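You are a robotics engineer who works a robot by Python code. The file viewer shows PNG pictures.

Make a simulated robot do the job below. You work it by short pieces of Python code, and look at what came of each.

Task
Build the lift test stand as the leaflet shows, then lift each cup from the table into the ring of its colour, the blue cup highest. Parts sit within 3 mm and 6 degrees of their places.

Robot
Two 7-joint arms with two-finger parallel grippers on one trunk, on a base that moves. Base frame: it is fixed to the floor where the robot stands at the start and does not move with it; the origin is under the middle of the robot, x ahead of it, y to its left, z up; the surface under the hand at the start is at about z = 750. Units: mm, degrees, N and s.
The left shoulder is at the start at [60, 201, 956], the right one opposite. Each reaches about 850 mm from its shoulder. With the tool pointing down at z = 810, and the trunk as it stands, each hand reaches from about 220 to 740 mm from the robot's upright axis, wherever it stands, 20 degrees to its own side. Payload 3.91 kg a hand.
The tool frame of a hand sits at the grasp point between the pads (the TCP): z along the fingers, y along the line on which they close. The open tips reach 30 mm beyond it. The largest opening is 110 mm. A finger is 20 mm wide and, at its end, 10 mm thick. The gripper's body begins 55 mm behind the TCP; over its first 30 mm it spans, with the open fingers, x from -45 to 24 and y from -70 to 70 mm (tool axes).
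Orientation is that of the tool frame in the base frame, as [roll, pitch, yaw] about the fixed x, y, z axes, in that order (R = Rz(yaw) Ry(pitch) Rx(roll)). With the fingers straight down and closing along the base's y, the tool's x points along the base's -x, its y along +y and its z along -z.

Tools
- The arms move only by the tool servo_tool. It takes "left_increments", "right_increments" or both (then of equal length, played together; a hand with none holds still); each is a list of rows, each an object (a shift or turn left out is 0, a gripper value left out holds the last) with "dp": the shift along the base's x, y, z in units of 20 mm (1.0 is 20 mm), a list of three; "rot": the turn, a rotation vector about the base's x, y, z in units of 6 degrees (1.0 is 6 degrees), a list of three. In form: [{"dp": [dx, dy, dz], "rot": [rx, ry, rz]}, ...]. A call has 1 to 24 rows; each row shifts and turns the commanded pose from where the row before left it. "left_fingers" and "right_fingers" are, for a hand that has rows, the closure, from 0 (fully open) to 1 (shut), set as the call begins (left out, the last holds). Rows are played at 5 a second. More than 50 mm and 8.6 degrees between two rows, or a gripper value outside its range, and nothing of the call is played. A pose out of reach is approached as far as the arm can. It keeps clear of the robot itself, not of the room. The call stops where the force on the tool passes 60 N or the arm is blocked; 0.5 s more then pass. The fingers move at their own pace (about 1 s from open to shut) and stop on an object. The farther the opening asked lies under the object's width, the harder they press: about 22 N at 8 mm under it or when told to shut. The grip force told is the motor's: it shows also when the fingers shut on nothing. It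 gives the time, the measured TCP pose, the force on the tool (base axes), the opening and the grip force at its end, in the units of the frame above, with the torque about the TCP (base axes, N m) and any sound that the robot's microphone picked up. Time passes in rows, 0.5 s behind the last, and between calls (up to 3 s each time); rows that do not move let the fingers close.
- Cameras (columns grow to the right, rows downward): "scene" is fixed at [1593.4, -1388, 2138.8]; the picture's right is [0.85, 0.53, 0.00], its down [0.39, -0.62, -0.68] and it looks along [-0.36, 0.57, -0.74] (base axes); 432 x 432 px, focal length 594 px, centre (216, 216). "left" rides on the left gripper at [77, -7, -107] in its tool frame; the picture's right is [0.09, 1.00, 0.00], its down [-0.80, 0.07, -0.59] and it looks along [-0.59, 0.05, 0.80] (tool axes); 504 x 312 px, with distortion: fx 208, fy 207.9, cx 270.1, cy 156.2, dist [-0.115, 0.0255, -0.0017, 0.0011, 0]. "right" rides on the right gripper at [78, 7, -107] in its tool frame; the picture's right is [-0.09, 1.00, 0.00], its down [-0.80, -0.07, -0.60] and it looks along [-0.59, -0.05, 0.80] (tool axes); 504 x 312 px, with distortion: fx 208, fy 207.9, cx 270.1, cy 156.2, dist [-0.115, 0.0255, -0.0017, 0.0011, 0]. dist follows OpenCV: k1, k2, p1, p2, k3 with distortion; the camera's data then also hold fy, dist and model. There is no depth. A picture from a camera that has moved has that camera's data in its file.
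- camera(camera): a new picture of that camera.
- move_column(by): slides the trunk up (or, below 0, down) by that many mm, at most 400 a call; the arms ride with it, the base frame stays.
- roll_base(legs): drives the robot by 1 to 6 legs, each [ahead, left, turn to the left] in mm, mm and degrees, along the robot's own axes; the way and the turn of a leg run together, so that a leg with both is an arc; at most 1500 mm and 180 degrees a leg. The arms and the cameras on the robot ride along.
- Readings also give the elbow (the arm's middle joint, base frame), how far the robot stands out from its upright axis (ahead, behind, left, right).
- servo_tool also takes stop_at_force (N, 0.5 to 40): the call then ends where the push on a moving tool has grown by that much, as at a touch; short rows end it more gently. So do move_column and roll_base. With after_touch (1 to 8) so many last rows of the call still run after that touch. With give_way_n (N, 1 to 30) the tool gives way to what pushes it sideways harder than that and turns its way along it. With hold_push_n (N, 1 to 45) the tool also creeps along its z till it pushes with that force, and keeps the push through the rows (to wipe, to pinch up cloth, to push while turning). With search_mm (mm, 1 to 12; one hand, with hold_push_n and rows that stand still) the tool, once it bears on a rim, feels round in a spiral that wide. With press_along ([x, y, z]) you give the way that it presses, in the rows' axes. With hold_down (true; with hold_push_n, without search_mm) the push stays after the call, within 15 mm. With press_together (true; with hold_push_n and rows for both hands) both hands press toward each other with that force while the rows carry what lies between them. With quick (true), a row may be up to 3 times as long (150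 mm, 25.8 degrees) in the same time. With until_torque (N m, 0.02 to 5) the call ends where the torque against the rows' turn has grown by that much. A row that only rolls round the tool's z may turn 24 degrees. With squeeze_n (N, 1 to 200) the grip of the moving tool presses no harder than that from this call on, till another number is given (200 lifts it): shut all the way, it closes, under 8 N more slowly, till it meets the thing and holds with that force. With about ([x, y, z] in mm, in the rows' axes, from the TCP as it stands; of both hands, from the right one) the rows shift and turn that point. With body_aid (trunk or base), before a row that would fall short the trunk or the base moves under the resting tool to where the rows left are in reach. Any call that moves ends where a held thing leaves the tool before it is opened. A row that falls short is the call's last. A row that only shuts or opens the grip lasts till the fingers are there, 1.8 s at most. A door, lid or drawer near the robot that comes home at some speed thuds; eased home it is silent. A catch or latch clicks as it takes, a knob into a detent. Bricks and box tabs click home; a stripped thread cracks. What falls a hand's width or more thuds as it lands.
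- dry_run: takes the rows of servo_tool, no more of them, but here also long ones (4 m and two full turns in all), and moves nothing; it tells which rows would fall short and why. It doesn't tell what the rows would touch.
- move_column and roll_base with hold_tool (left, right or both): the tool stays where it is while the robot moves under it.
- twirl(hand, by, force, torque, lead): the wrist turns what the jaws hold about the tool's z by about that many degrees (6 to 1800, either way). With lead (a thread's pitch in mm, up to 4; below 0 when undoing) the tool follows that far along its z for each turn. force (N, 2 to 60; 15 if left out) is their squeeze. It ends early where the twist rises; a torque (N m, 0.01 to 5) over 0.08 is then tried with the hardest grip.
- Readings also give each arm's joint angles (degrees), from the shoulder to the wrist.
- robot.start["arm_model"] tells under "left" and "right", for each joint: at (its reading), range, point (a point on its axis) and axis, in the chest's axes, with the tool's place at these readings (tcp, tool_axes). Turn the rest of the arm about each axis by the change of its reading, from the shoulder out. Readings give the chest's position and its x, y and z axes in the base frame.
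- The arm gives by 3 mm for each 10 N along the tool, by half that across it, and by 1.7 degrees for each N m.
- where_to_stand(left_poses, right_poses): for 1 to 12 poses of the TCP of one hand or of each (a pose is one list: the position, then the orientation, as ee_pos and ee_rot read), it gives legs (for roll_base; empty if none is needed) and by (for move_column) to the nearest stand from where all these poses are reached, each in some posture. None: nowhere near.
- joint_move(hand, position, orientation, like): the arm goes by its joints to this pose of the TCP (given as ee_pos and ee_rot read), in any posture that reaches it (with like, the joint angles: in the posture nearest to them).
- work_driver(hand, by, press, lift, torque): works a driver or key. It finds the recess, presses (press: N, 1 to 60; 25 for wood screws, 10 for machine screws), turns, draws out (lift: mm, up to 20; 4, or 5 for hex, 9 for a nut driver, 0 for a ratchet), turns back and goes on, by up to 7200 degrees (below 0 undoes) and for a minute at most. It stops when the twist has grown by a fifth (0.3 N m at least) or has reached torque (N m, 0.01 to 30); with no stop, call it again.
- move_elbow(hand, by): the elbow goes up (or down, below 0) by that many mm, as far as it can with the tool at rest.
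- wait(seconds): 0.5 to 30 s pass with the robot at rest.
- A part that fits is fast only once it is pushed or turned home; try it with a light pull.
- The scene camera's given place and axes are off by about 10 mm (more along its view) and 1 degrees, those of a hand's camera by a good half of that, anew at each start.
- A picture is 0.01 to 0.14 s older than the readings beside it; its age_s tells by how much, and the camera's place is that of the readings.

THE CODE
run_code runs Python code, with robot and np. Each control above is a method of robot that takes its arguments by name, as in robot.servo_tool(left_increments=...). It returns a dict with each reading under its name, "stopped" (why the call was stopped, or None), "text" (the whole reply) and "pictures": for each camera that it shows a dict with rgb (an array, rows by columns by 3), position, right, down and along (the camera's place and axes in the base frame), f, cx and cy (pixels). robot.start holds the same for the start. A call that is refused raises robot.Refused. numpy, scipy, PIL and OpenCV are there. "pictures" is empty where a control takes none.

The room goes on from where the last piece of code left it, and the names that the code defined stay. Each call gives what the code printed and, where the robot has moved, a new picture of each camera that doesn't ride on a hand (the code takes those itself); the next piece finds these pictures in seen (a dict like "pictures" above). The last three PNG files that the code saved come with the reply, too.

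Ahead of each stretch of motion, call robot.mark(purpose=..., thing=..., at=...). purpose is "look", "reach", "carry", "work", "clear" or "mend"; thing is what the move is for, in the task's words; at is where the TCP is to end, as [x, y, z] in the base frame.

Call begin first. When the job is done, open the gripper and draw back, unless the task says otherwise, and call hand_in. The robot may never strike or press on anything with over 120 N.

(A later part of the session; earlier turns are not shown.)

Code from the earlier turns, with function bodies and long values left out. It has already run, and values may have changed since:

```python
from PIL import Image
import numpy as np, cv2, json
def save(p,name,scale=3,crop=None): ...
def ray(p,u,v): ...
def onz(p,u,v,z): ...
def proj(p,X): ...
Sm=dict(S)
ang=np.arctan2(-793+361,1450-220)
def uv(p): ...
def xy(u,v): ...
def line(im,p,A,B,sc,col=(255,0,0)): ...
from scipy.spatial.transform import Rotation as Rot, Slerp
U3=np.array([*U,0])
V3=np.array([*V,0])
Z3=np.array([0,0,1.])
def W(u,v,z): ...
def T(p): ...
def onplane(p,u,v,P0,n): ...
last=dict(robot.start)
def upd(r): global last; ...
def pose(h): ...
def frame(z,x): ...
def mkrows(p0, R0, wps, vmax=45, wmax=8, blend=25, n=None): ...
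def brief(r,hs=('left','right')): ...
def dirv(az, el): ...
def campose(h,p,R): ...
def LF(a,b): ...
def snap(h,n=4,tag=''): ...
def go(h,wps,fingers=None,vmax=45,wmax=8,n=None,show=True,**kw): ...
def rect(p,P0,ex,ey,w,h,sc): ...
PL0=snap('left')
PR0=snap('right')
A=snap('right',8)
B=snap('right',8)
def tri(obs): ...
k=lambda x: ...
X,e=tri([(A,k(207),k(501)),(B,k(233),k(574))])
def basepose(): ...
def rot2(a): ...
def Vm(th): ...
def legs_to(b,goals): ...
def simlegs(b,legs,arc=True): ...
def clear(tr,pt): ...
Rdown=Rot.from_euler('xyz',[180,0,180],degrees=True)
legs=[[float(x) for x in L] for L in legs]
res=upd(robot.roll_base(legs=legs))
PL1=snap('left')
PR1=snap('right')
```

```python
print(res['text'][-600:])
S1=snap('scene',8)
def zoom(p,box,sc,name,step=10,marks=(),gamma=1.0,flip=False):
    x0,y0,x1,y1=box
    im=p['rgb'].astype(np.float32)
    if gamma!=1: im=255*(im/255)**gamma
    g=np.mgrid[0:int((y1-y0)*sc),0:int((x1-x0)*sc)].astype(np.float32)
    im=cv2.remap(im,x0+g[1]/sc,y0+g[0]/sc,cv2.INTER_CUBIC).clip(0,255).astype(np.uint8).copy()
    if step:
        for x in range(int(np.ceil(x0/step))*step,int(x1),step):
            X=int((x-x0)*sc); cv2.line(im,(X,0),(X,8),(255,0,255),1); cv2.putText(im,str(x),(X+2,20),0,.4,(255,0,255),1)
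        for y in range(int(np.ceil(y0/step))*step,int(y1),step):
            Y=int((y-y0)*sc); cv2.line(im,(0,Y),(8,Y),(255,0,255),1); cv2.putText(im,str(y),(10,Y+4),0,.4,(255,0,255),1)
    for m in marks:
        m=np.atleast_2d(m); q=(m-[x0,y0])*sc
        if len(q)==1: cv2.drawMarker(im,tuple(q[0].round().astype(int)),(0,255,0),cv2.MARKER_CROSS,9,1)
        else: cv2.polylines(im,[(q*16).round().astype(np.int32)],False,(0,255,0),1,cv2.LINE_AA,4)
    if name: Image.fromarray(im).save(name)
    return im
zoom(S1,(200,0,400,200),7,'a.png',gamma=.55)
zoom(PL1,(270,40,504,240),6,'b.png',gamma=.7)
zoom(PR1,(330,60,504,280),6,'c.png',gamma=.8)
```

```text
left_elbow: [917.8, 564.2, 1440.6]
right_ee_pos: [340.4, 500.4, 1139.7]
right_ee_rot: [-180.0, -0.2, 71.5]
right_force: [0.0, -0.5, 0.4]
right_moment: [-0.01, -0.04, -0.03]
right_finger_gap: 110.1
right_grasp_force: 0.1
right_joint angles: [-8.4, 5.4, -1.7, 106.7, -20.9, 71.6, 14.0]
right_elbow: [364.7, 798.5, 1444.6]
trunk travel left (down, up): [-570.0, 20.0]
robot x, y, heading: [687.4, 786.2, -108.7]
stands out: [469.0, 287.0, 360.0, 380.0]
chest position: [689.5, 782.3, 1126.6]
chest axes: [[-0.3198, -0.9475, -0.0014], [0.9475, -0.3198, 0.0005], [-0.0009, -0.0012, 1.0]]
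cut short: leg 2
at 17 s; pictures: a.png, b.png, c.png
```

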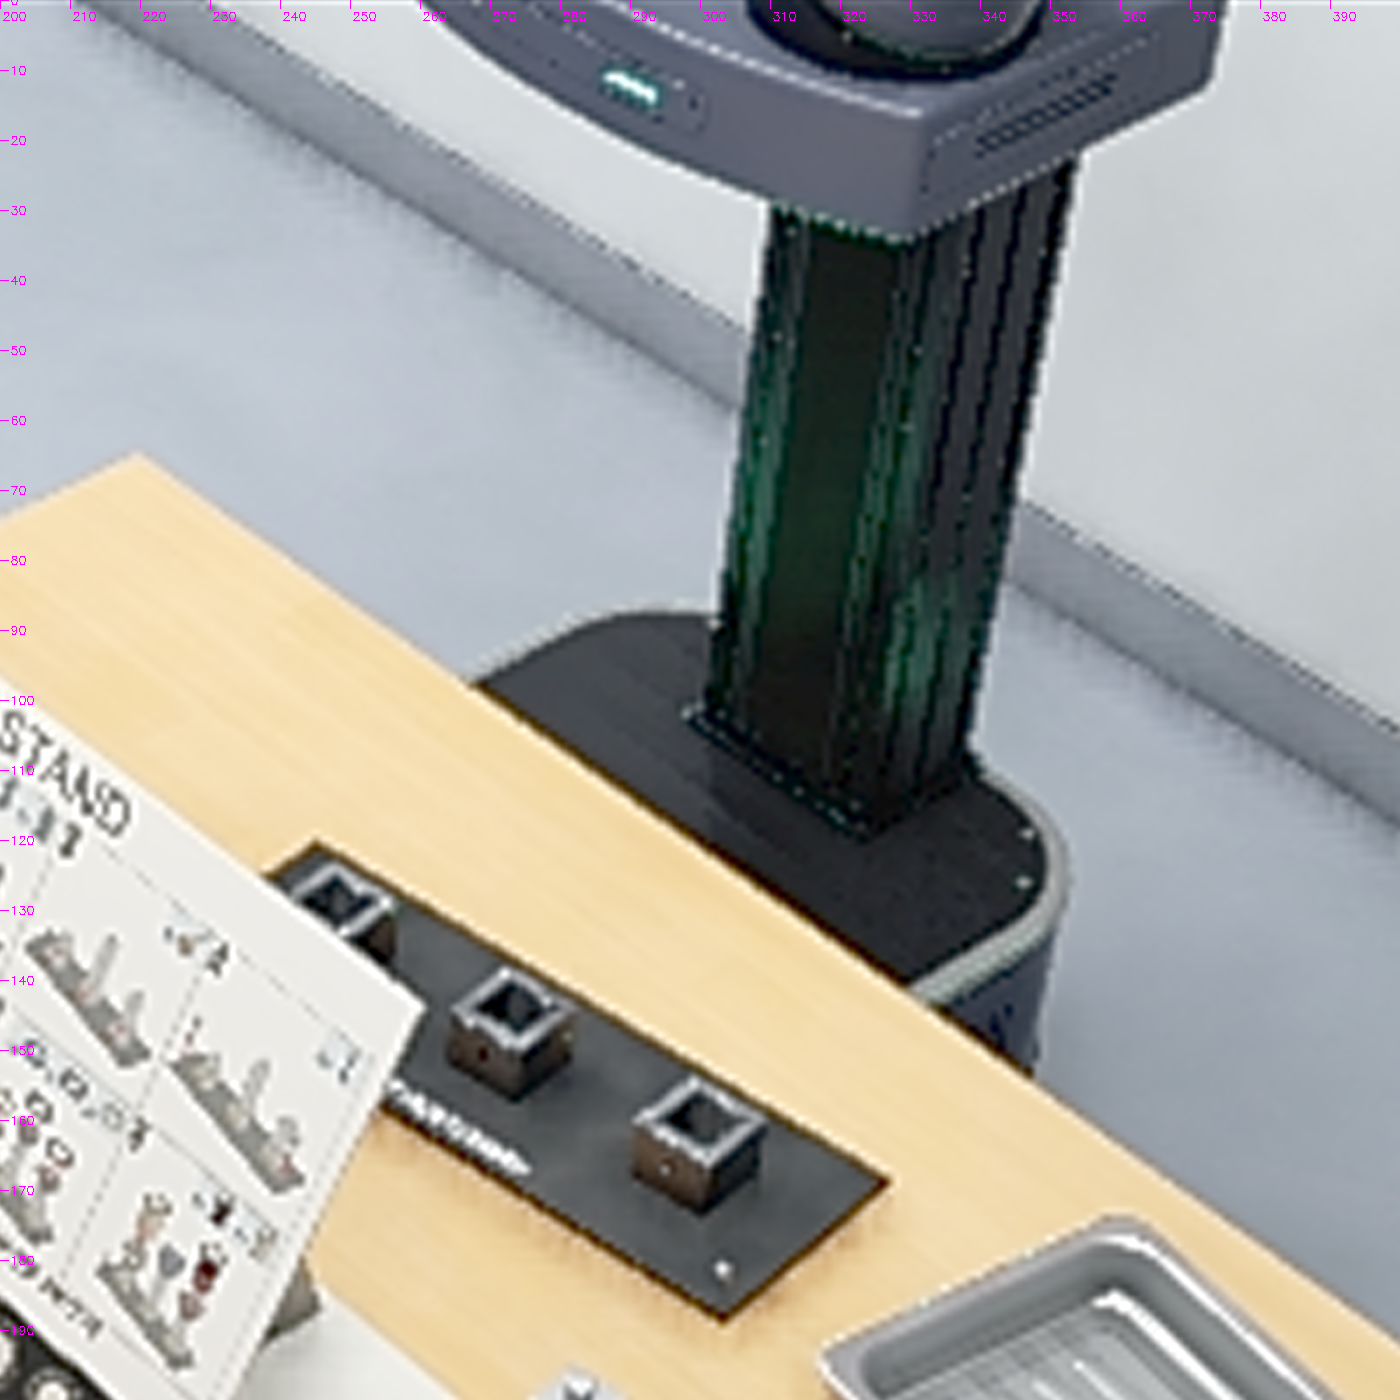

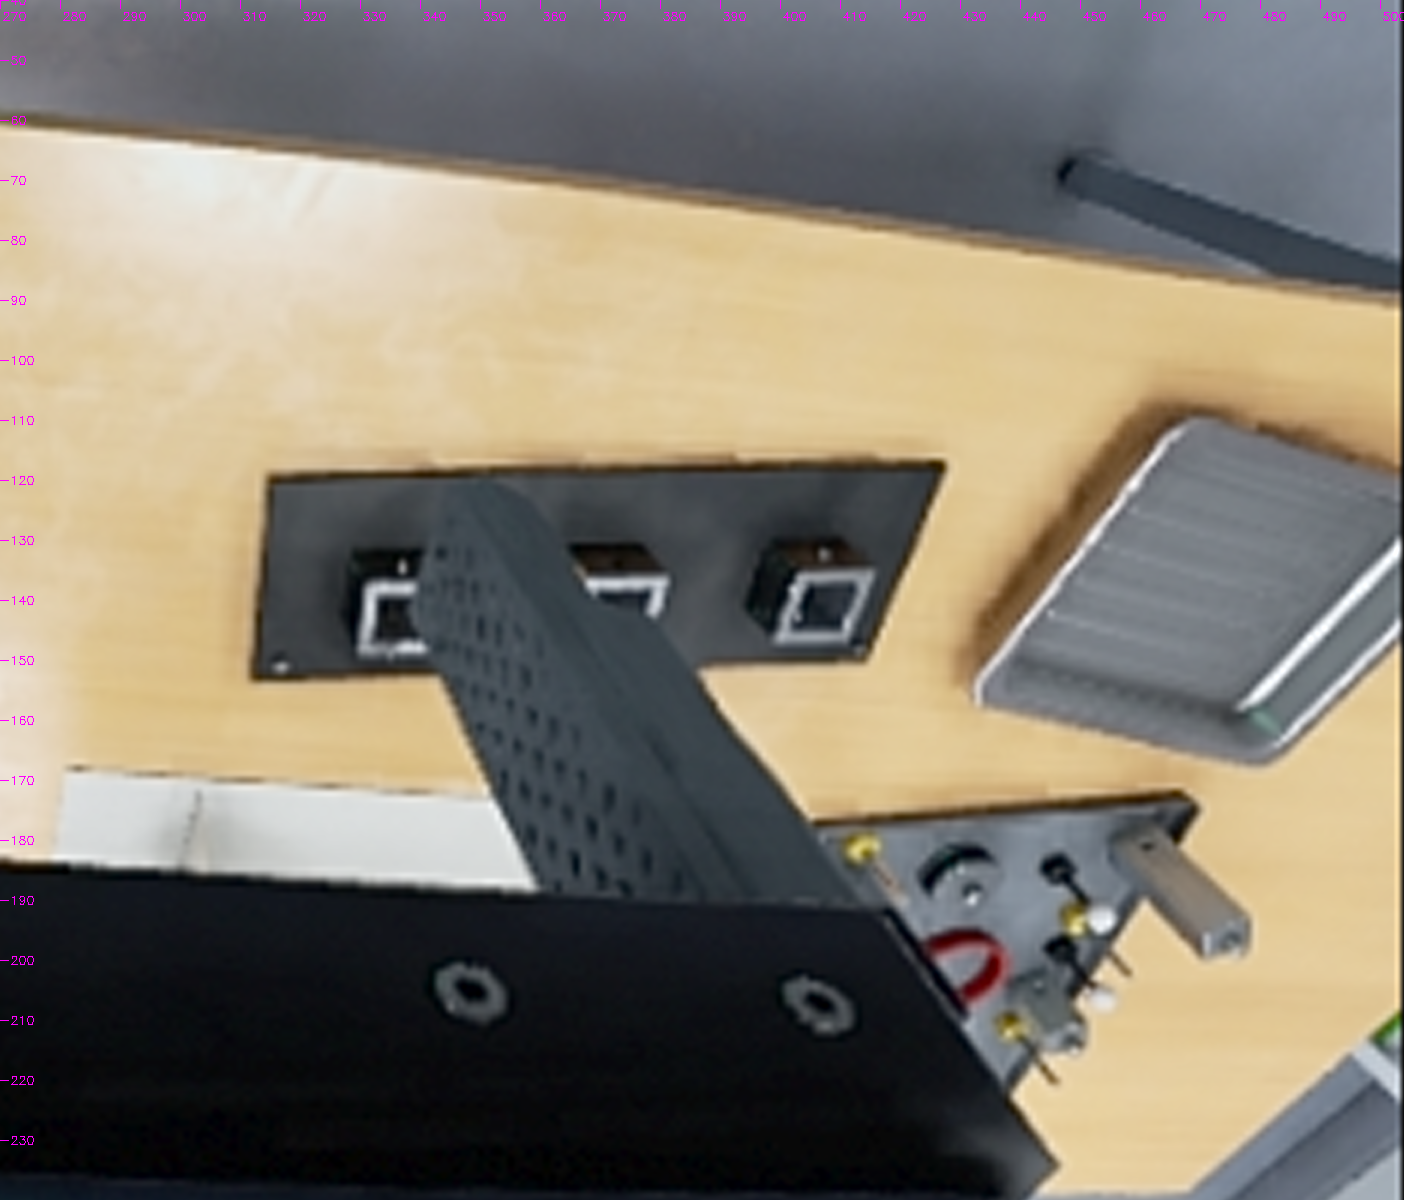

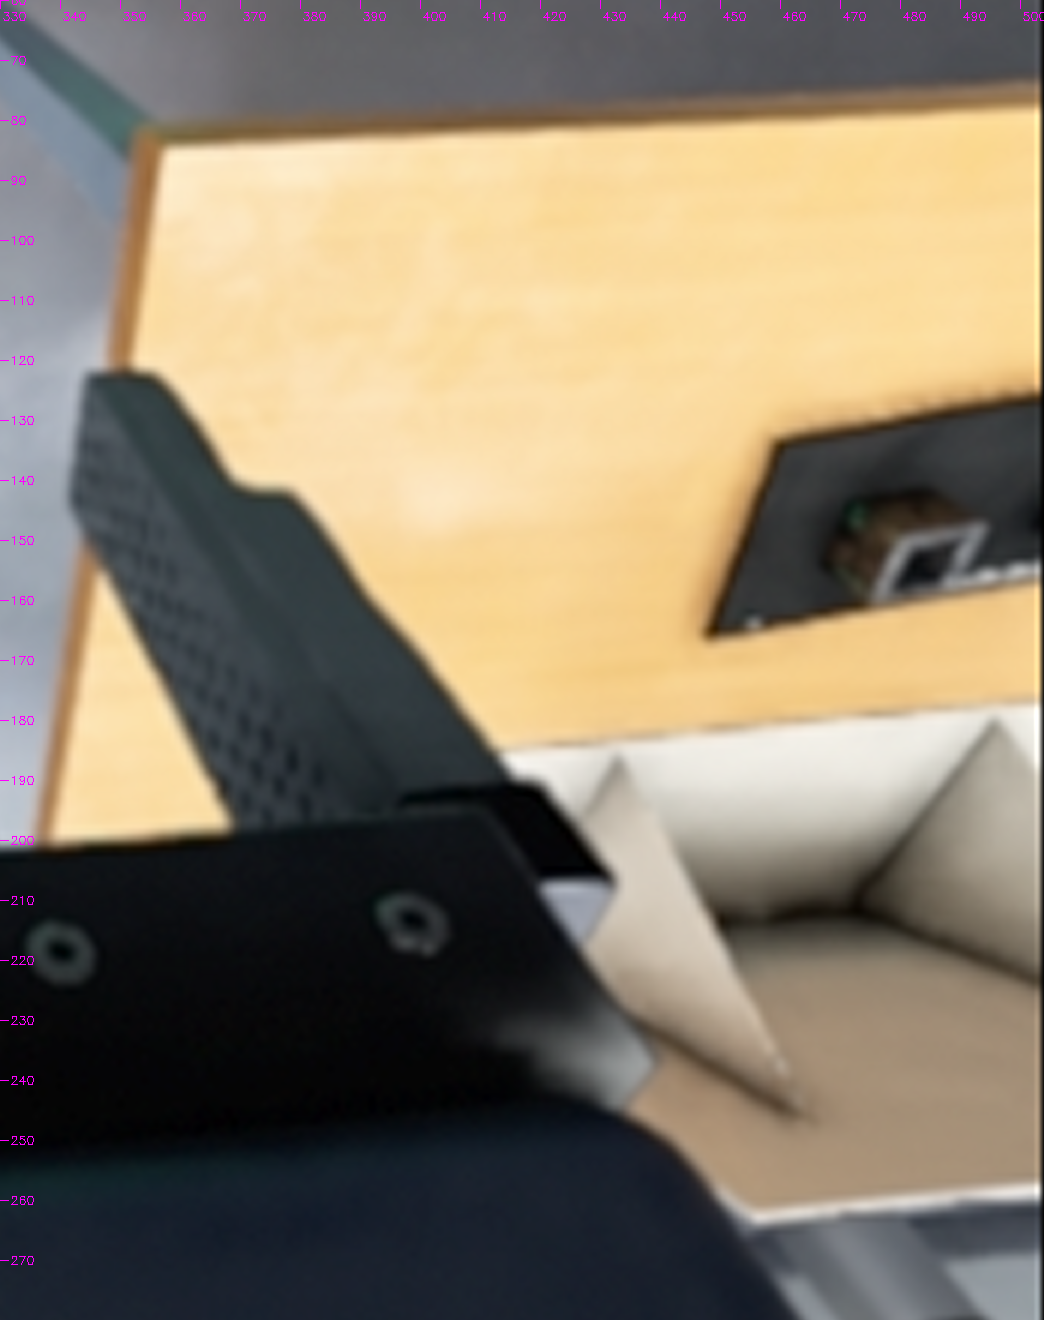

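```python
from scipy.optimize import least_squares
Sm['hand']='scene';Sm['id']=-1
CAL={'scene':np.zeros(6),'left':np.zeros(6),'right':np.zeros(6)}
def cal(p,c=None,d=None):
    # corrected camera: shift (mm) and turn (deg) in the camera's own axes
    c=CAL[p['hand']] if c is None else c
    M=np.stack([p['right'],p['down'],p['along']],1); u_,_,vt=np.linalg.svd(M); M=u_@vt
    q=dict(p); q['position']=np.array(p['position'])+M@c[:3]; M=M@Rot.from_rotvec(c[3:6],degrees=True).as_matrix()
    if d is not None: q['position']=q['position']+d[:3]; M=Rot.from_rotvec(d[3:],degrees=True).as_matrix()@M
    q['right'],q['down'],q['along']=M.T; return q
OBS={
'tNL':[(S1,220,64.8),(PL1,200.9,55.9),(PR1,356.8,84.3),(PL0,358.3,108.8)],
'pBL':[(S1,245.3,120.3),(PL1,315,119.3),(PR1,459.2,133.3)],
'pBR':[(S1,327,168.8),(PL1,427.6,117)],'pFR':[(S1,303,189),(PL1,414.5,150)],'pFL':[(PL1,311.8,153.2),(PR1,447.2,166.6)],
'hR':[(S1,303,181.2),(PL1,413.3,148.4)],'hL':[(PL1,316.7,151),(PR1,455.5,164)],
'lTL':[(S1,173,76),(A,436,132.7),(B,472,234)],'lTR':[(S1,260.6,143.5),(A,116.7,173.5)],'lBR':[(S1,219.5,227.3),(B,83.2,44.3)],
'fBL':[(PL1,280.7,167.8),(PR0,334.7,172.7)],'lBL':[(S1,141.8,156),(PR0,255.5,158),(PL0,95.5,118.3)],
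'b1':[(S1,325.2,246.2),(PL1,453.5,192.8),(A,51.9,96.7),(B,72.3,153.5)],'b2':[(S1,320.2,273.2),(PL1,453.6,206.3),(B,17.5,145.1)],
'stM':[(S1,345.9,242),(PL1,475,196.5),(A,47.9,124),(B,66,179.5)],
'wc':[(S1,140.5,103.3),(PL0,104.3,98.3),(PR0,326.7,141.9)],'bc':[(S1,97.5,113),(PR0,242.3,84.7)]}
def ba(OBS,sig=0.7,pp=(0.7,0.1)):
    names=list(OBS);X0=np.array([tri([(cal(p),u,v) for p,u,v in OBS[n]])[0] for n in names])
    ids=sorted({p['id'] for n in names for p,u,v in OBS[n] if p['hand']!='scene'})
    hs=['scene','left','right'];pri=np.array([[10,10,20,1,1,1],[4,4,6,.6,.6,.6],[4,4,6,.6,.6,.6]])
    def f(x):
        C=x[:18].reshape(3,6);D=x[18:18+6*len(ids)].reshape(-1,6);X=x[18+6*len(ids):].reshape(-1,3);r=[];cache={}
        for n,P in zip(names,X):
            for p,u,v in OBS[n]:
                if p['id'] not in cache: cache[p['id']]=cal(p,C[hs.index(p['hand'])],D[ids.index(p['id'])] if p['hand']!='scene' else None)
                r.append((proj(cache[p['id']],P)[0]-[u,v])/sig)
        return np.r_[np.ravel(r),(C/pri).ravel(),(D/np.repeat(pp,3)).ravel()]
    x0=np.r_[np.ravel([CAL[h] for h in hs]),np.zeros(6*len(ids)),X0.ravel()]
    sol=least_squares(f,x0,loss='soft_l1');x=sol.x
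    cov=np.linalg.pinv(sol.jac.T@sol.jac);sd=np.sqrt(np.diag(cov))
    for i,h in enumerate(hs): CAL[h]=x[6*i:6*i+6].copy();print(h,CAL[h].round(2),'+-',sd[6*i:6*i+6].round(2))
    X=x[18+6*len(ids):].reshape(-1,3);i=0
    for n,P in zip(names,X):
        m=len(OBS[n]);print(n,T(P).round(1),(np.linalg.norm(sol.fun[i:i+2*m].reshape(-1,2),axis=1)*sig).round(1));i+=2*m
    return dict(zip(names,X))
PT=ba(OBS,pp=(1.5,.2))
print('leg',T(onz(cal(PL1),447.5,68,0)).round(),T(onz(cal(PL1),451,65.5,0)).round(),T(onz(cal(PR1),312.5,53,0)).round())
for q in[(300,64),(400,77),(500,90)]: print('edge',T(onz(cal(PL1),*q,750)).round())
b=basepose();c=cal(S1)
def inrob(P): q=rot2(-b[2])@(uv(P)-b[:2]);return np.array([*q,P[2]]).round()
for z in(250,300,350): print(z,'col',inrob(onz(c,300.5,101.5,z)),inrob(onz(c,324,117,z)),inrob(onz(c,338,108,z)),'base side',inrob(onz(c,334,144,z)),inrob(onz(c,267,97,z)))
for z in(860,890,920): print(z,'shelf',inrob(onz(c,329,34.5,z)),inrob(onz(c,372,12,z)),inrob(onz(c,278,13,z)))
```

```text
scene [-2.12  0.4  -6.76 -1.23  0.09 -0.83] +- [ 9.17  8.55 16.12  0.27  0.27  0.48]
left [ 0.35  1.84  3.21 -0.07 -0.1  -0.12] +- [3.05 3.71 4.3  0.39 0.31 0.31]
right [-0.95 -4.65 -1.37  0.28  0.51 -0.23] +- [3.27 4.31 3.54 0.46 0.38 0.29]
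tNL [ 36.8 772.8 743. ] [0.1 0.3 0.1 0.1]
pBL [378.  621.1 752.1] [0.2 0.2 0.2]
pBR [742.7 674.7 756.1] [0. 0.]
pFR [762.9 546.  756. ] [0.4 0.4]
pFL [396.4 493.2 752.9] [0. 0.]
hR [744.1 560.1 768.2] [0. 0.]
hL [406.6 513.6 766.5] [0.1 0.1]
lTL [ 303.2  365.  1013.9] [0.4 0.1 0.1]
lTR [ 720.4  375.9 1014.5] [0.1 0.1]
lBR [723.1 228.6 752.1] [0.4 0.1]
fBL [299.8 411.2 745.9] [0.3 0.2]
lBL [304.4 220.9 747.4] [0.4 0.2 0.2]
b1 [1001.   396.7  805.4] [0.7 0.5 0.4 0.4]
b2 [1059.5  320.   806.1] [0.2 0.7 0.2]
stM [1047.1  423.1  854.8] [0.4 1.1 0.2 1.1]
wc [173.  309.1 846.9] [0.7 0.2 0.3]
bc [121.8 167.7 842.9] [0.2 0.1]
leg [1389.  740.    0.] [1404.  759.    0.] [ 60. 723.   0.]
edge [303. 778. 750.]
edge [596. 781. 750.]
edge [944. 791. 750.]
250 col [-120.  -81.  250.] [-126.   82.  250.] [-234.   75.  250.] base side [-18. 254. 250.] [  -9. -214.  250.]
300 col [-70. -37. 300.] [-75. 121. 300.] [-181.  114.  300.] base side [ 29. 289. 300.] [  39. -168.  300.]
350 col [-20.   6. 350.] [-25. 160. 350.] [-128.  154.  350.] base side [ 77. 323. 350.] [  86. -121.  350.]
860 shelf [102. 208. 860.] [-165.  197.  860.] [152. -36. 860.]
890 shelf [141. 239. 890.] [-119.  229.  890.] [190.   1. 890.]
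920 shelf [180. 271. 920.] [-74. 261. 920.] [228.  38. 920.]
at 17 s; pictures: none, as the robot has not moved
```

```python
c=cal(S1);PARTS={}
for k_,(u,v,z) in {'tall':(685,112,885),'mid':(1128,412,845),'short':(874,684,805),'cell1':(828,385,775),'cell2':(682,922,775),'cell3':(576,1033,775),'pl1':(550,452,765),'pl2':(397,590,765),'pl3':(233,745,765),'red':(742,587,765),'white':(590,735,765),'blue':(428,898,765),'pin1':(728,240,760),'pin2':(983,615,760),'pin3':(806,808,760),'m1':(985,432,805),'m2':(950,622,805)}.items():
    PARTS[k_]=onz(c,185+u/7-.5,185+v/7-.5,z); print(k_,T(PARTS[k_]).round())
print('redcup',T(onz(c,183,216,846)).round())
for q in[(574,888),(805,1061),(1068,773),(857,638)]: print('tray',T(onz(c,q[0]/3-.5,q[1]/3-.5,762)).round())
for q in[(952,585),(1085,521),(1245,668),(1105,742)]: print('pan',T(onz(c,q[0]/3-.5,q[1]/3-.5,785)).round())
AM=robot.start['arm_model']
def fk(h,q):
    m=AM[h];Rm=np.eye(3);t=np.zeros(3);pts=[]
    for i in range(7):
        p=np.array(m['point'][i]);a=np.array(m['axis'][i]);a=a/np.linalg.norm(a)
        pts.append(Rm@p+t)
        Ri=Rot.from_rotvec(a*np.radians(q[i]-m['at'][i])).as_matrix();t=t+Rm@(p-Ri@p);Rm=Rm@Ri
    return Rm@np.array(m['tcp'])+t,Rm@np.array(m['tool_axes']).T,np.array(pts)
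def chestfor(b,z=1126):
    return W(b[0],b[1],z),Rot.from_euler('z',b[2]+np.degrees(ang),degrees=True).as_matrix()
def ik(h,p,R,ch,q0=None):
    c0,Rc=ch;pc=Rc.T@(p-c0);Rt=Rc.T@R.as_matrix();rg=np.array(AM[h]['range']);q0=np.array(AM[h]['at'] if q0 is None else q0,float).clip(rg[:,0]+1,rg[:,1]-1)
    def f(q):
        a,Rm,pts=fk(h,q);return np.r_[a-pc,200*Rot.from_matrix(Rm@Rt.T).as_rotvec(),0.004*(q-q0),0.002*(400-pts[3][2])]
    s=least_squares(f,q0,bounds=(rg[:,0],rg[:,1]));return s.x,np.linalg.norm(s.fun[:6])
def down(az): return frame(-Z3,dirv(az,0))   # az: where the camera side (tool x) points
tests={'s1 low':((451,567,800),98),'s1 cup':((451,567,990),98),'s2 top':((570,584,1060),98),'s3 low':((689,601,830),98),'s3 top':((689,601,1030),98),'mR':((744,560,790),98),'mL':((407,514,790),98),
'pl3':((*T(PARTS['pl3'])[:2],780),90),'blue':((*T(PARTS['blue'])[:2],780),90),'cell3':((*T(PARTS['cell3'])[:2],780),90),'mid':((*T(PARTS['mid'])[:2],840),90),'pin1':((*T(PARTS['pin1'])[:2],820),90)}
for st in[(1110,740,-90),(1100,730,-90),(1090,740,-80)]:
    print(st)
    for n,(p,az) in tests.items():
        q,e=ik('right',W(*p),down(az),chestfor(st));print('  ',n,q.round(),round(e,1))
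```

```text
tall [841. 366. 885.]
mid [1046.  425.  845.]
short [1063.  275.  805.]
cell1 [926. 385. 775.]
cell2 [1085.  157.  775.]
cell3 [1097.   93.  775.]
pl1 [876. 273. 765.]
pl2 [892. 176. 765.]
pl3 [911.  75. 765.]
red [978. 289. 765.]
white [994. 191. 765.]
blue [1013.   91.  765.]
pin1 [831. 417. 760.]
pin2 [1046.  361.  760.]
pin3 [1070.  239.  760.]
m1 [1000.  399.  805.]
m2 [1060.  320.  805.]
redcup [686. 122. 846.]
tray [876.   8. 762.]
tray [1140.   60.  762.]
tray [1063.  470.  762.]
tray [806. 426. 762.]
pan [825. 541. 785.]
pan [844. 724. 785.]
pan [1089.  696.  785.]
pan [1068.  511.  785.]
(1110, 740, -90)
   s1 low [ 81.  46.   7.  83. -17.  33. -72.] 0.0
   s1 cup [ 69.  22.  -7.  86.  -3.  53. -82.] 0.0
   s2 top [ 28.  -2. -41. 109. -11.  55. -72.] 0.0
   s3 low [ 50.  33. -24. 135. -53.  -7. -23.] 0.0
   s3 top [ 17. -20. -38. 133. -32.  50. -44.] 0.0
   mR [ 32.  49. -30. 136. -28. -19. -29.] 0.0
   mL [ 74.  53.   4.  66. -13.  42. -72.] 0.0
   pl3 [  2.  87.  -9.  34. -13.  60.   4.] 0.0
   blue [ -8.  88.  -9.  37. -12.  58.  14.] 0.0
   cell3 [-14.  96.  -8.  26. -13.  64.  21.] 0.0
   mid [-39.  59. -19. 125. -12.   8.  40.] 0.0
   pin1 [  1.  48. -24. 126. -30.   2.  13.] 0.0
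(1100, 730, -90)
   s1 low [ 82.  45.   8.  86. -19.  31. -71.] 0.0
   s1 cup [ 69.  20.  -9.  89.  -2.  52. -83.] 0.0
   s2 top [ 23.  -5. -46. 111. -14.  54. -70.] 0.0
   s3 low [ 49.  34. -27. 137. -48. -10. -28.] 0.0
   s3 top [ 18. -23. -37. 136. -33.  51. -44.] 0.0
   mR [ 32.  50. -30. 139. -25. -22. -32.] 0.0
   mL [ 75.  52.   4.  70. -14.  40. -71.] 0.0
   pl3 [  0.  85. -10.  39. -13.  57.   6.] 0.0
   blue [ -9.  87. -10.  41. -12.  55.  16.] 0.0
   cell3 [-16.  94.  -8.  30. -12.  62.  22.] 0.0
   mid [-42.  59. -19. 125. -10.   7.  41.] 0.0
   pin1 [ 14.  46.  -8. 129. -94.  14.  73.] 0.0
(1090, 740, -80)
   s1 low [ 98.  44.  12.  86. -16.  31. -76.] 0.0
   s1 cup [ 82.  19. -10.  89.   5.  52. -91.] 0.0
   s2 top [  4. -20. -68. 112. -29.  59. -61.] 0.0
   s3 low [ 68.  32. -23. 138. -53. -13. -29.] 0.0
   s3 top [ 26. -30. -43. 136. -35.  52. -47.] 0.0
   mR [ 49.  48. -27. 140. -27. -26. -36.] 0.0
   mL [ 89.  51.   8.  71. -12.  39. -76.] 0.0
   pl3 [  9.  77. -10.  50. -12.  51.   6.] 0.0
   blue [ -1.  79. -11.  52. -12.  49.  17.] 0.0
   cell3 [ -8.  86. -11.  43. -12.  54.  24.] 0.0
   mid [-36.  57. -22. 130.  -6.   3.  39.] 0.0
   pin1 [  8.  46. -28. 133. -24.  -5.   8.] 0.0
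at 17 s; pictures: none, as the robot has not moved
```

```python
legs=[[float(x) for x in L] for L in legs_to(basepose(),[(1105,1080,-90)])];print(legs)
res=upd(robot.roll_base(legs=legs)); brief(res,()); print(basepose())
PL2=snap('left');PR2=snap('right');S2=snap('scene');save(PL2,'a.png',2.5);save(PR2,'b.png',2.5);save(S2,'c.png',3)
```

```text
[[163.2, 1043.3, -0.65]]
t 22.9 stopped: None
[1096.52123188 1075.31643624  -90.84772989]
at 23 s; pictures: scene, a.png, b.png, c.png
```

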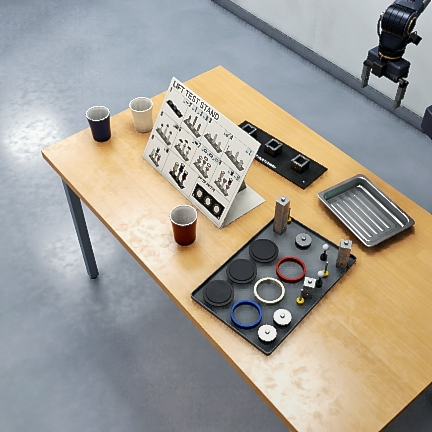

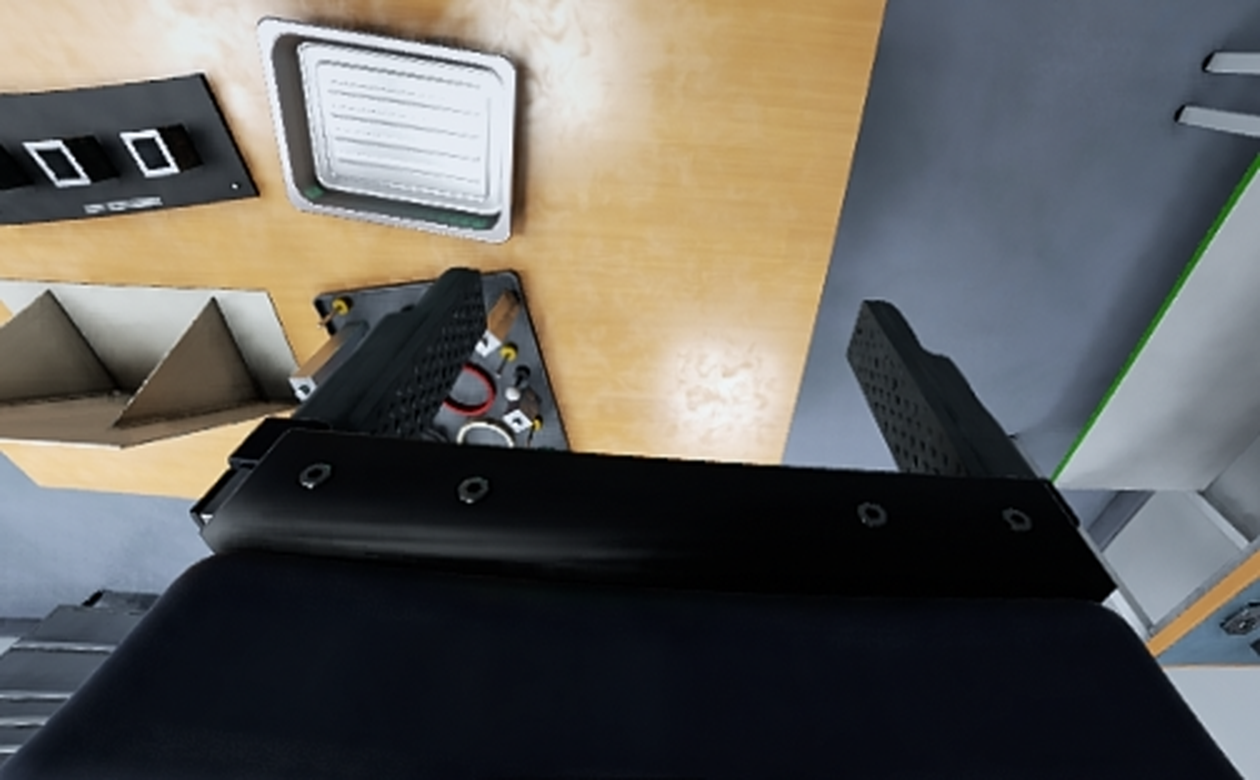

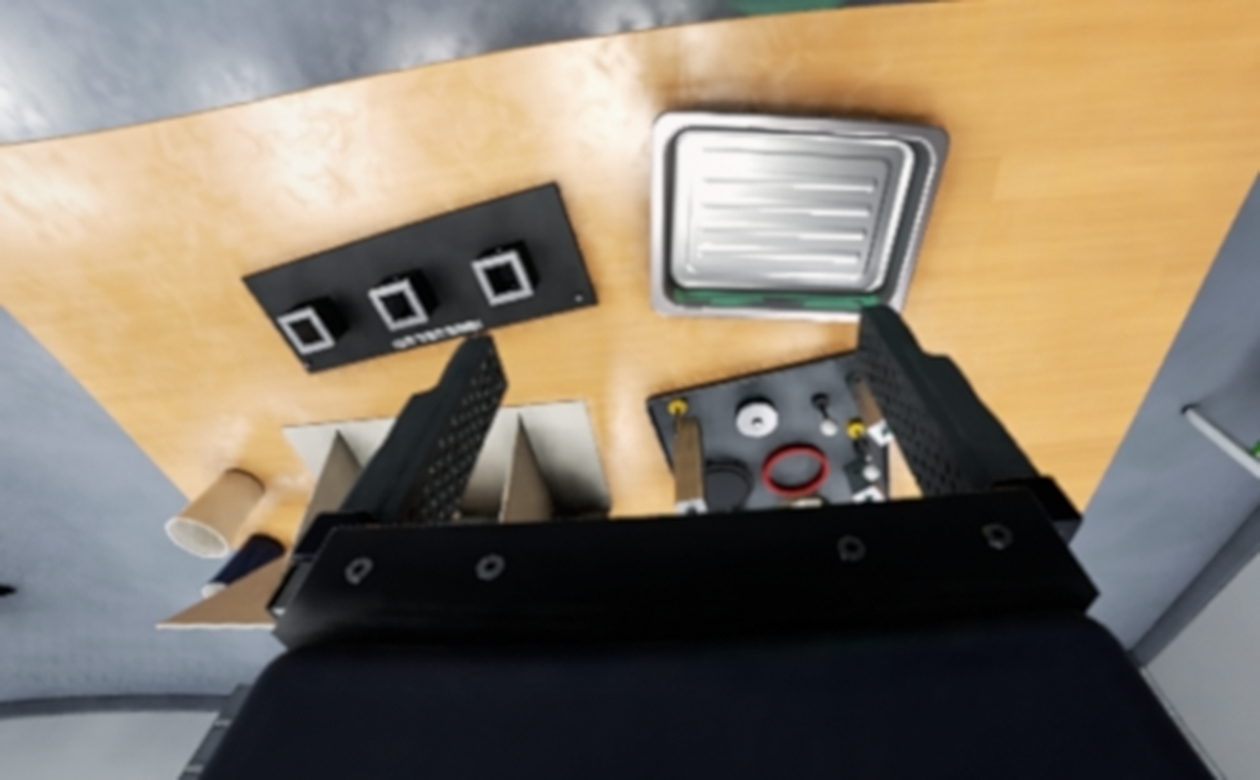

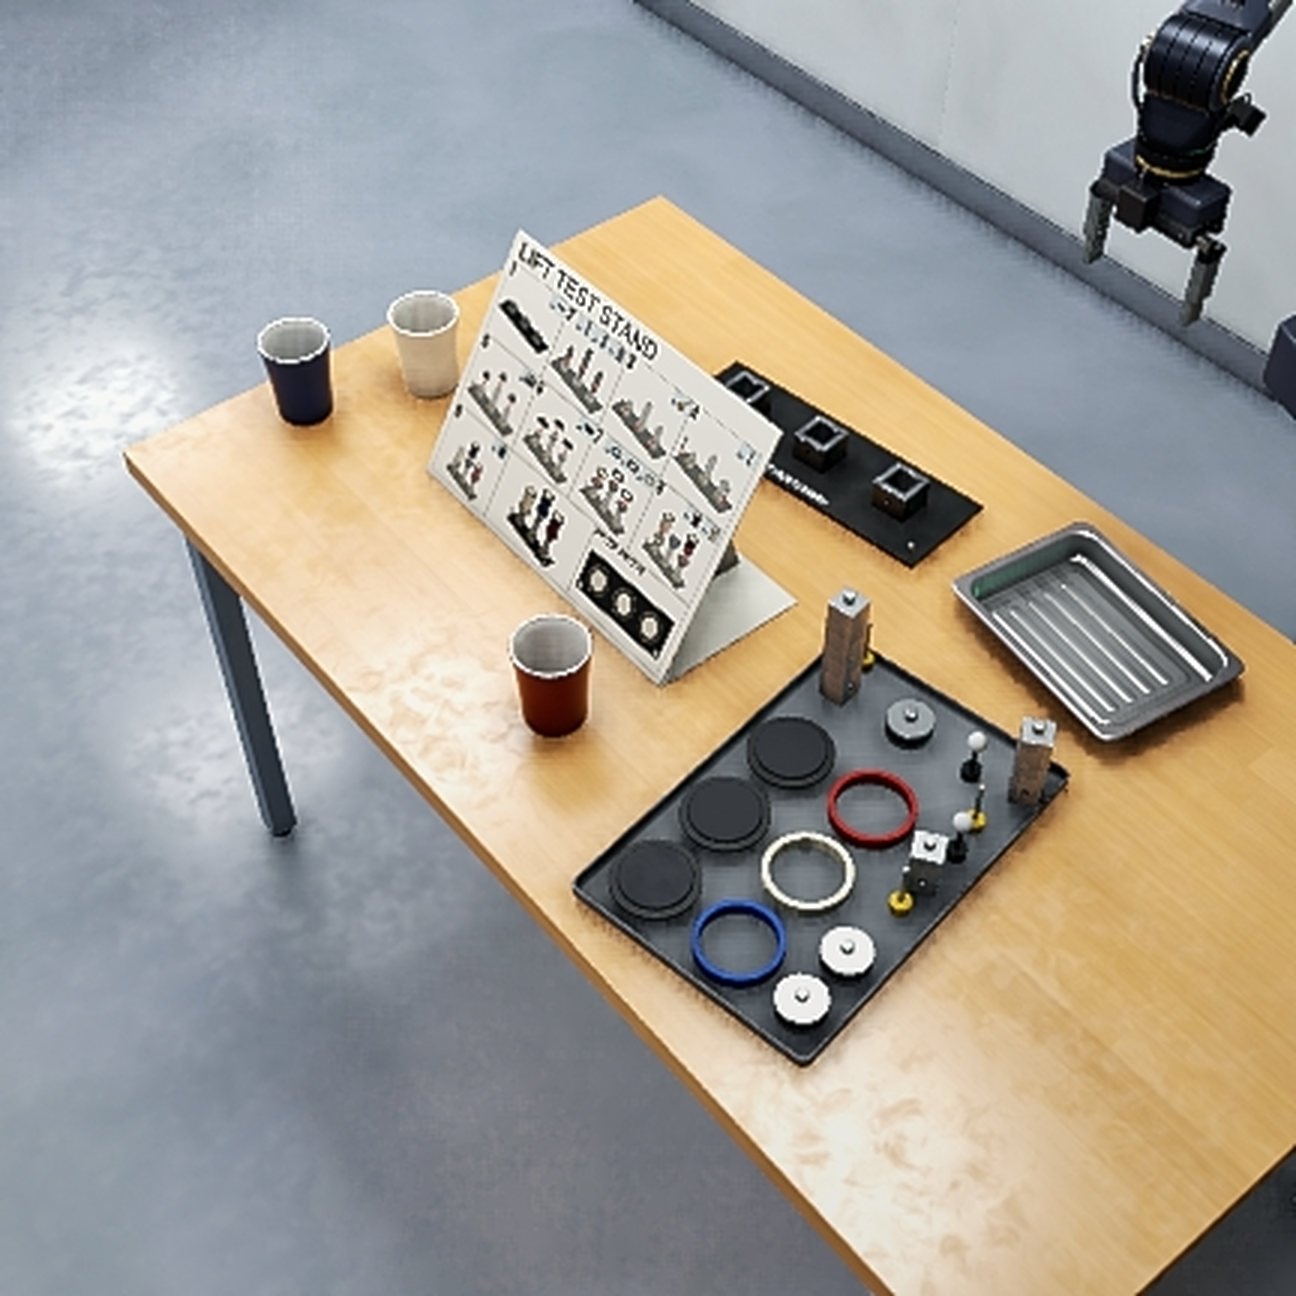

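```python
print([T(onz(cal(PL2),*q,748)).round() for q in[(353.5,2),(314,183)]],[T(onz(cal(PR2),*q,748)).round() for q in[(260,12),(370,0.5),(500,75)]])
legs=[[float(x) for x in L] for L in legs_to(basepose(),[(1105,745,-90)])];print(legs)
res=upd(robot.roll_base(legs=legs)); brief(res); print(basepose())
PL3=snap('left');PR3=snap('right');S3=snap('scene');save(PL3,'a.png',2.5);save(PR3,'b.png',2.5);save(S3,'c.png',3)
```

```text
[array([1436.,  765.,  748.]), array([1453.,  178.,  748.])] [array([842., 781., 748.]), array([1066.,  787.,  748.]), array([1437.,  617.,  748.])]
[[330.2, 10.9, 0.85]]
t 29.1 stopped: stopped in leg 1: the robot was blocked (the scanner: something stands in the base's way); the commanded pose is now the measured one
  left [1548.0, -370.4, 1229.7] [-179.9, -0.1, 70.5] uvz [1256.1  431.2 1229.7] F [0.6, -0.4, 0.2] M [0.0, -0.02, 0.0] gap 110.0 g 0.0 
    q [-20.5, 14.0, 3.3, 86.0, -19.1, 88.6, 25.7] elb [1392.  717. 1446.]
  right [1191.0, -201.6, 1139.6] [-179.9, -0.1, 70.6] uvz [ 863.3  472.2 1139.6] F [-0.1, 0.0, 0.4] M [0.03, 0.03, 0.01] gap 110.1 g 0.0 
    q [-8.4, 5.4, -1.7, 106.7, -20.9, 71.6, 13.9] elb [ 792.  762. 1442.]
  | stops so far: 1
  | stopped in leg 1: the robot was blocked (the scanner: something stands in the base's way); the commanded pose is now the measured one
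[1105.70769078  851.19767537  -90.24772989]
at 29 s; pictures: scene, a.png, b.png, c.png
```

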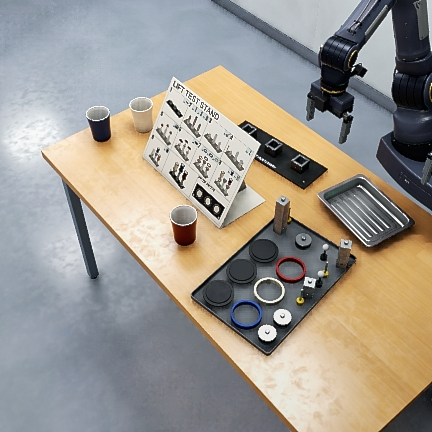

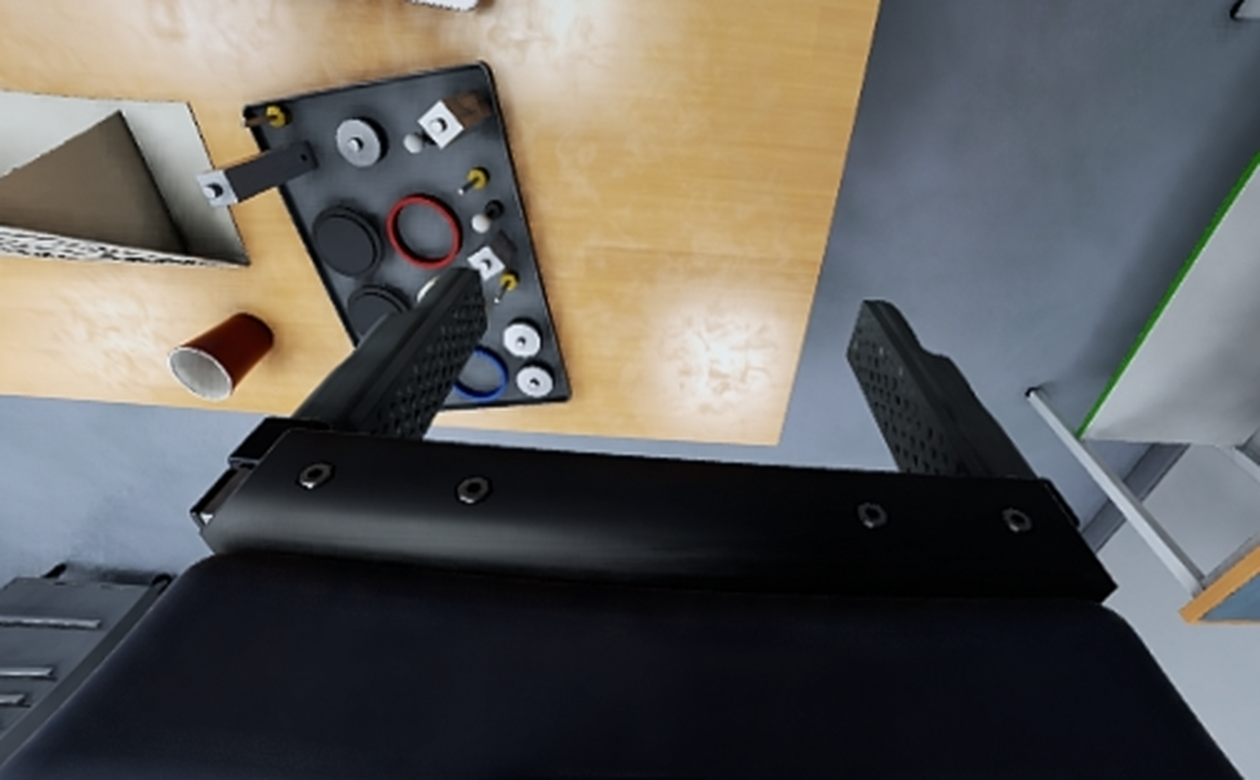

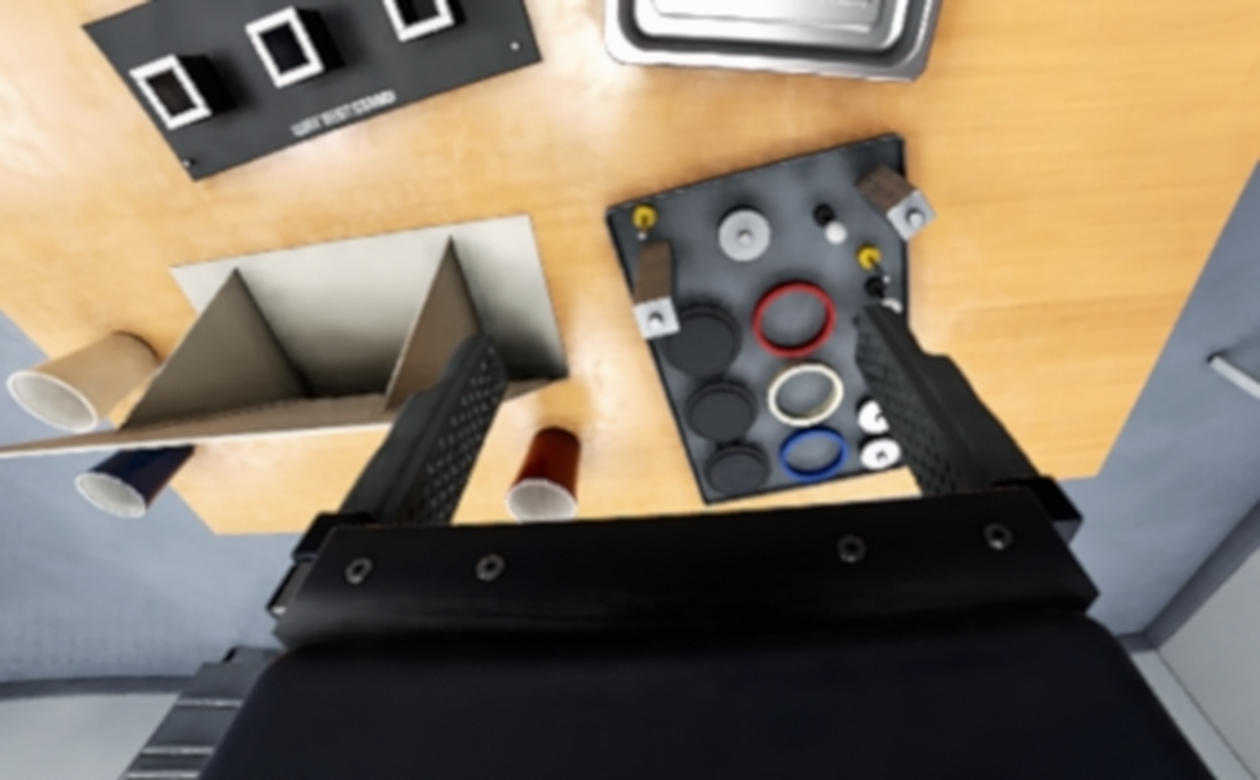

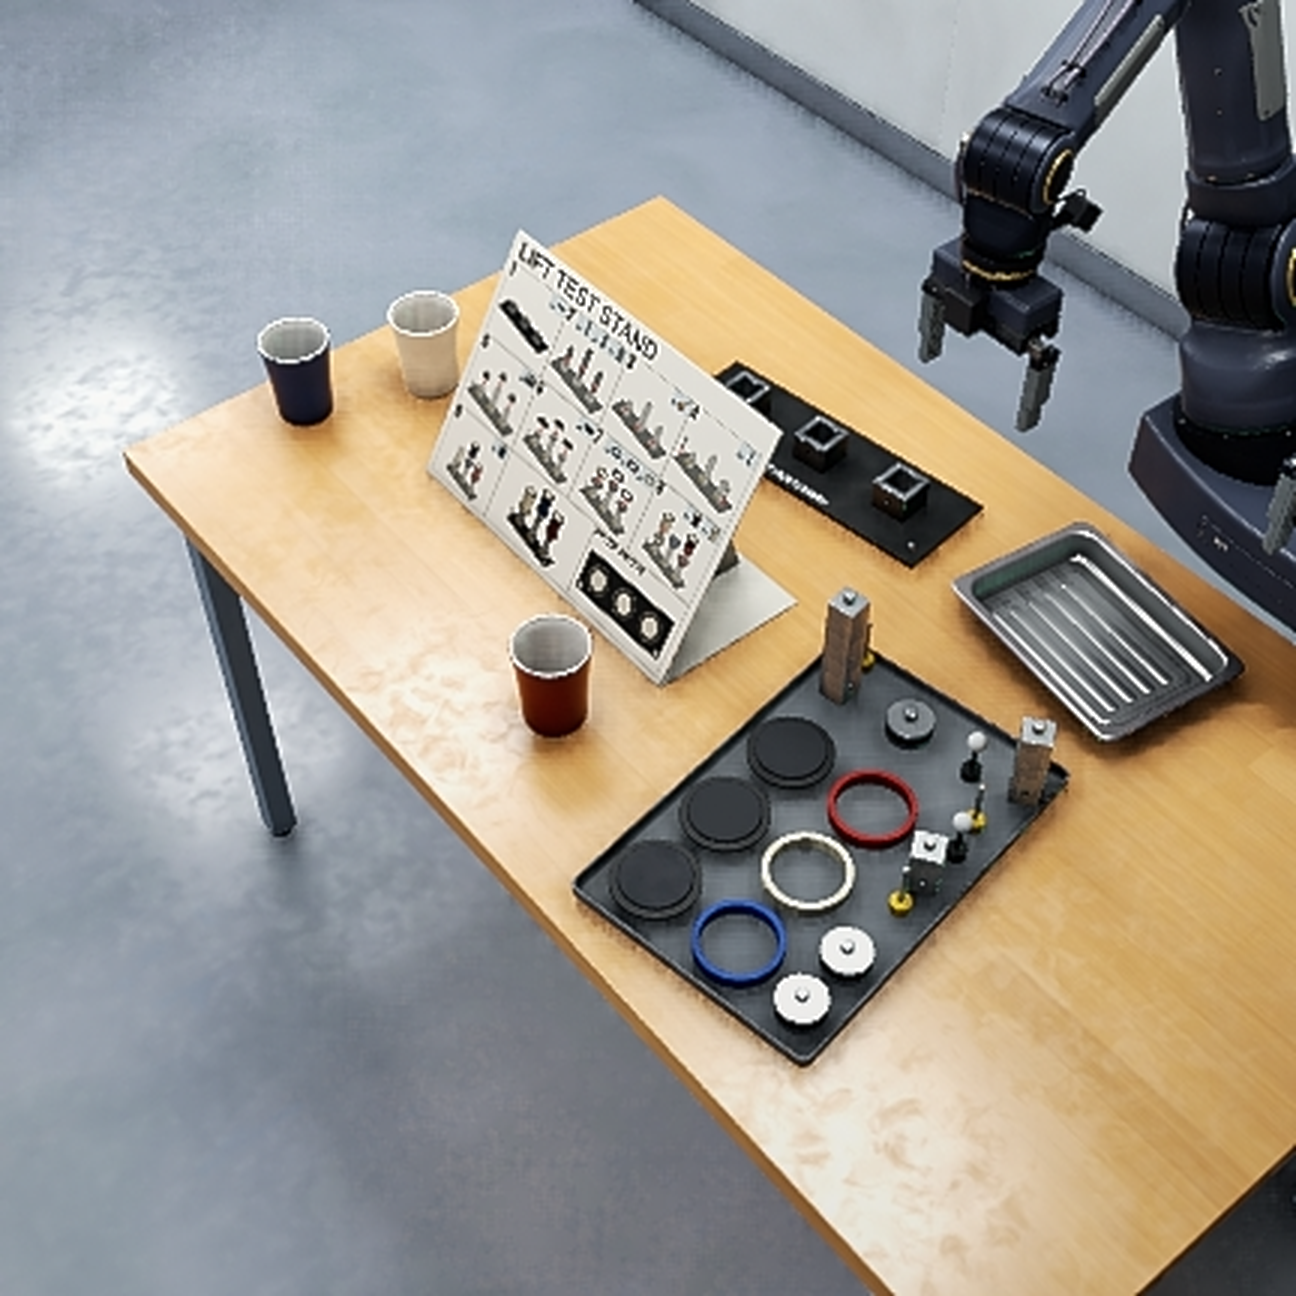

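```python
zoom(PL3,(70,15,240,170),8,'a.png',gamma=.6)
zoom(PR3,(230,40,390,210),8,'b.png',gamma=.6)
zoom(PR3,(20,0,240,120),6.5,'c.png',gamma=.6)
```

```text
at 29 s; pictures: a.png, b.png, c.png
```

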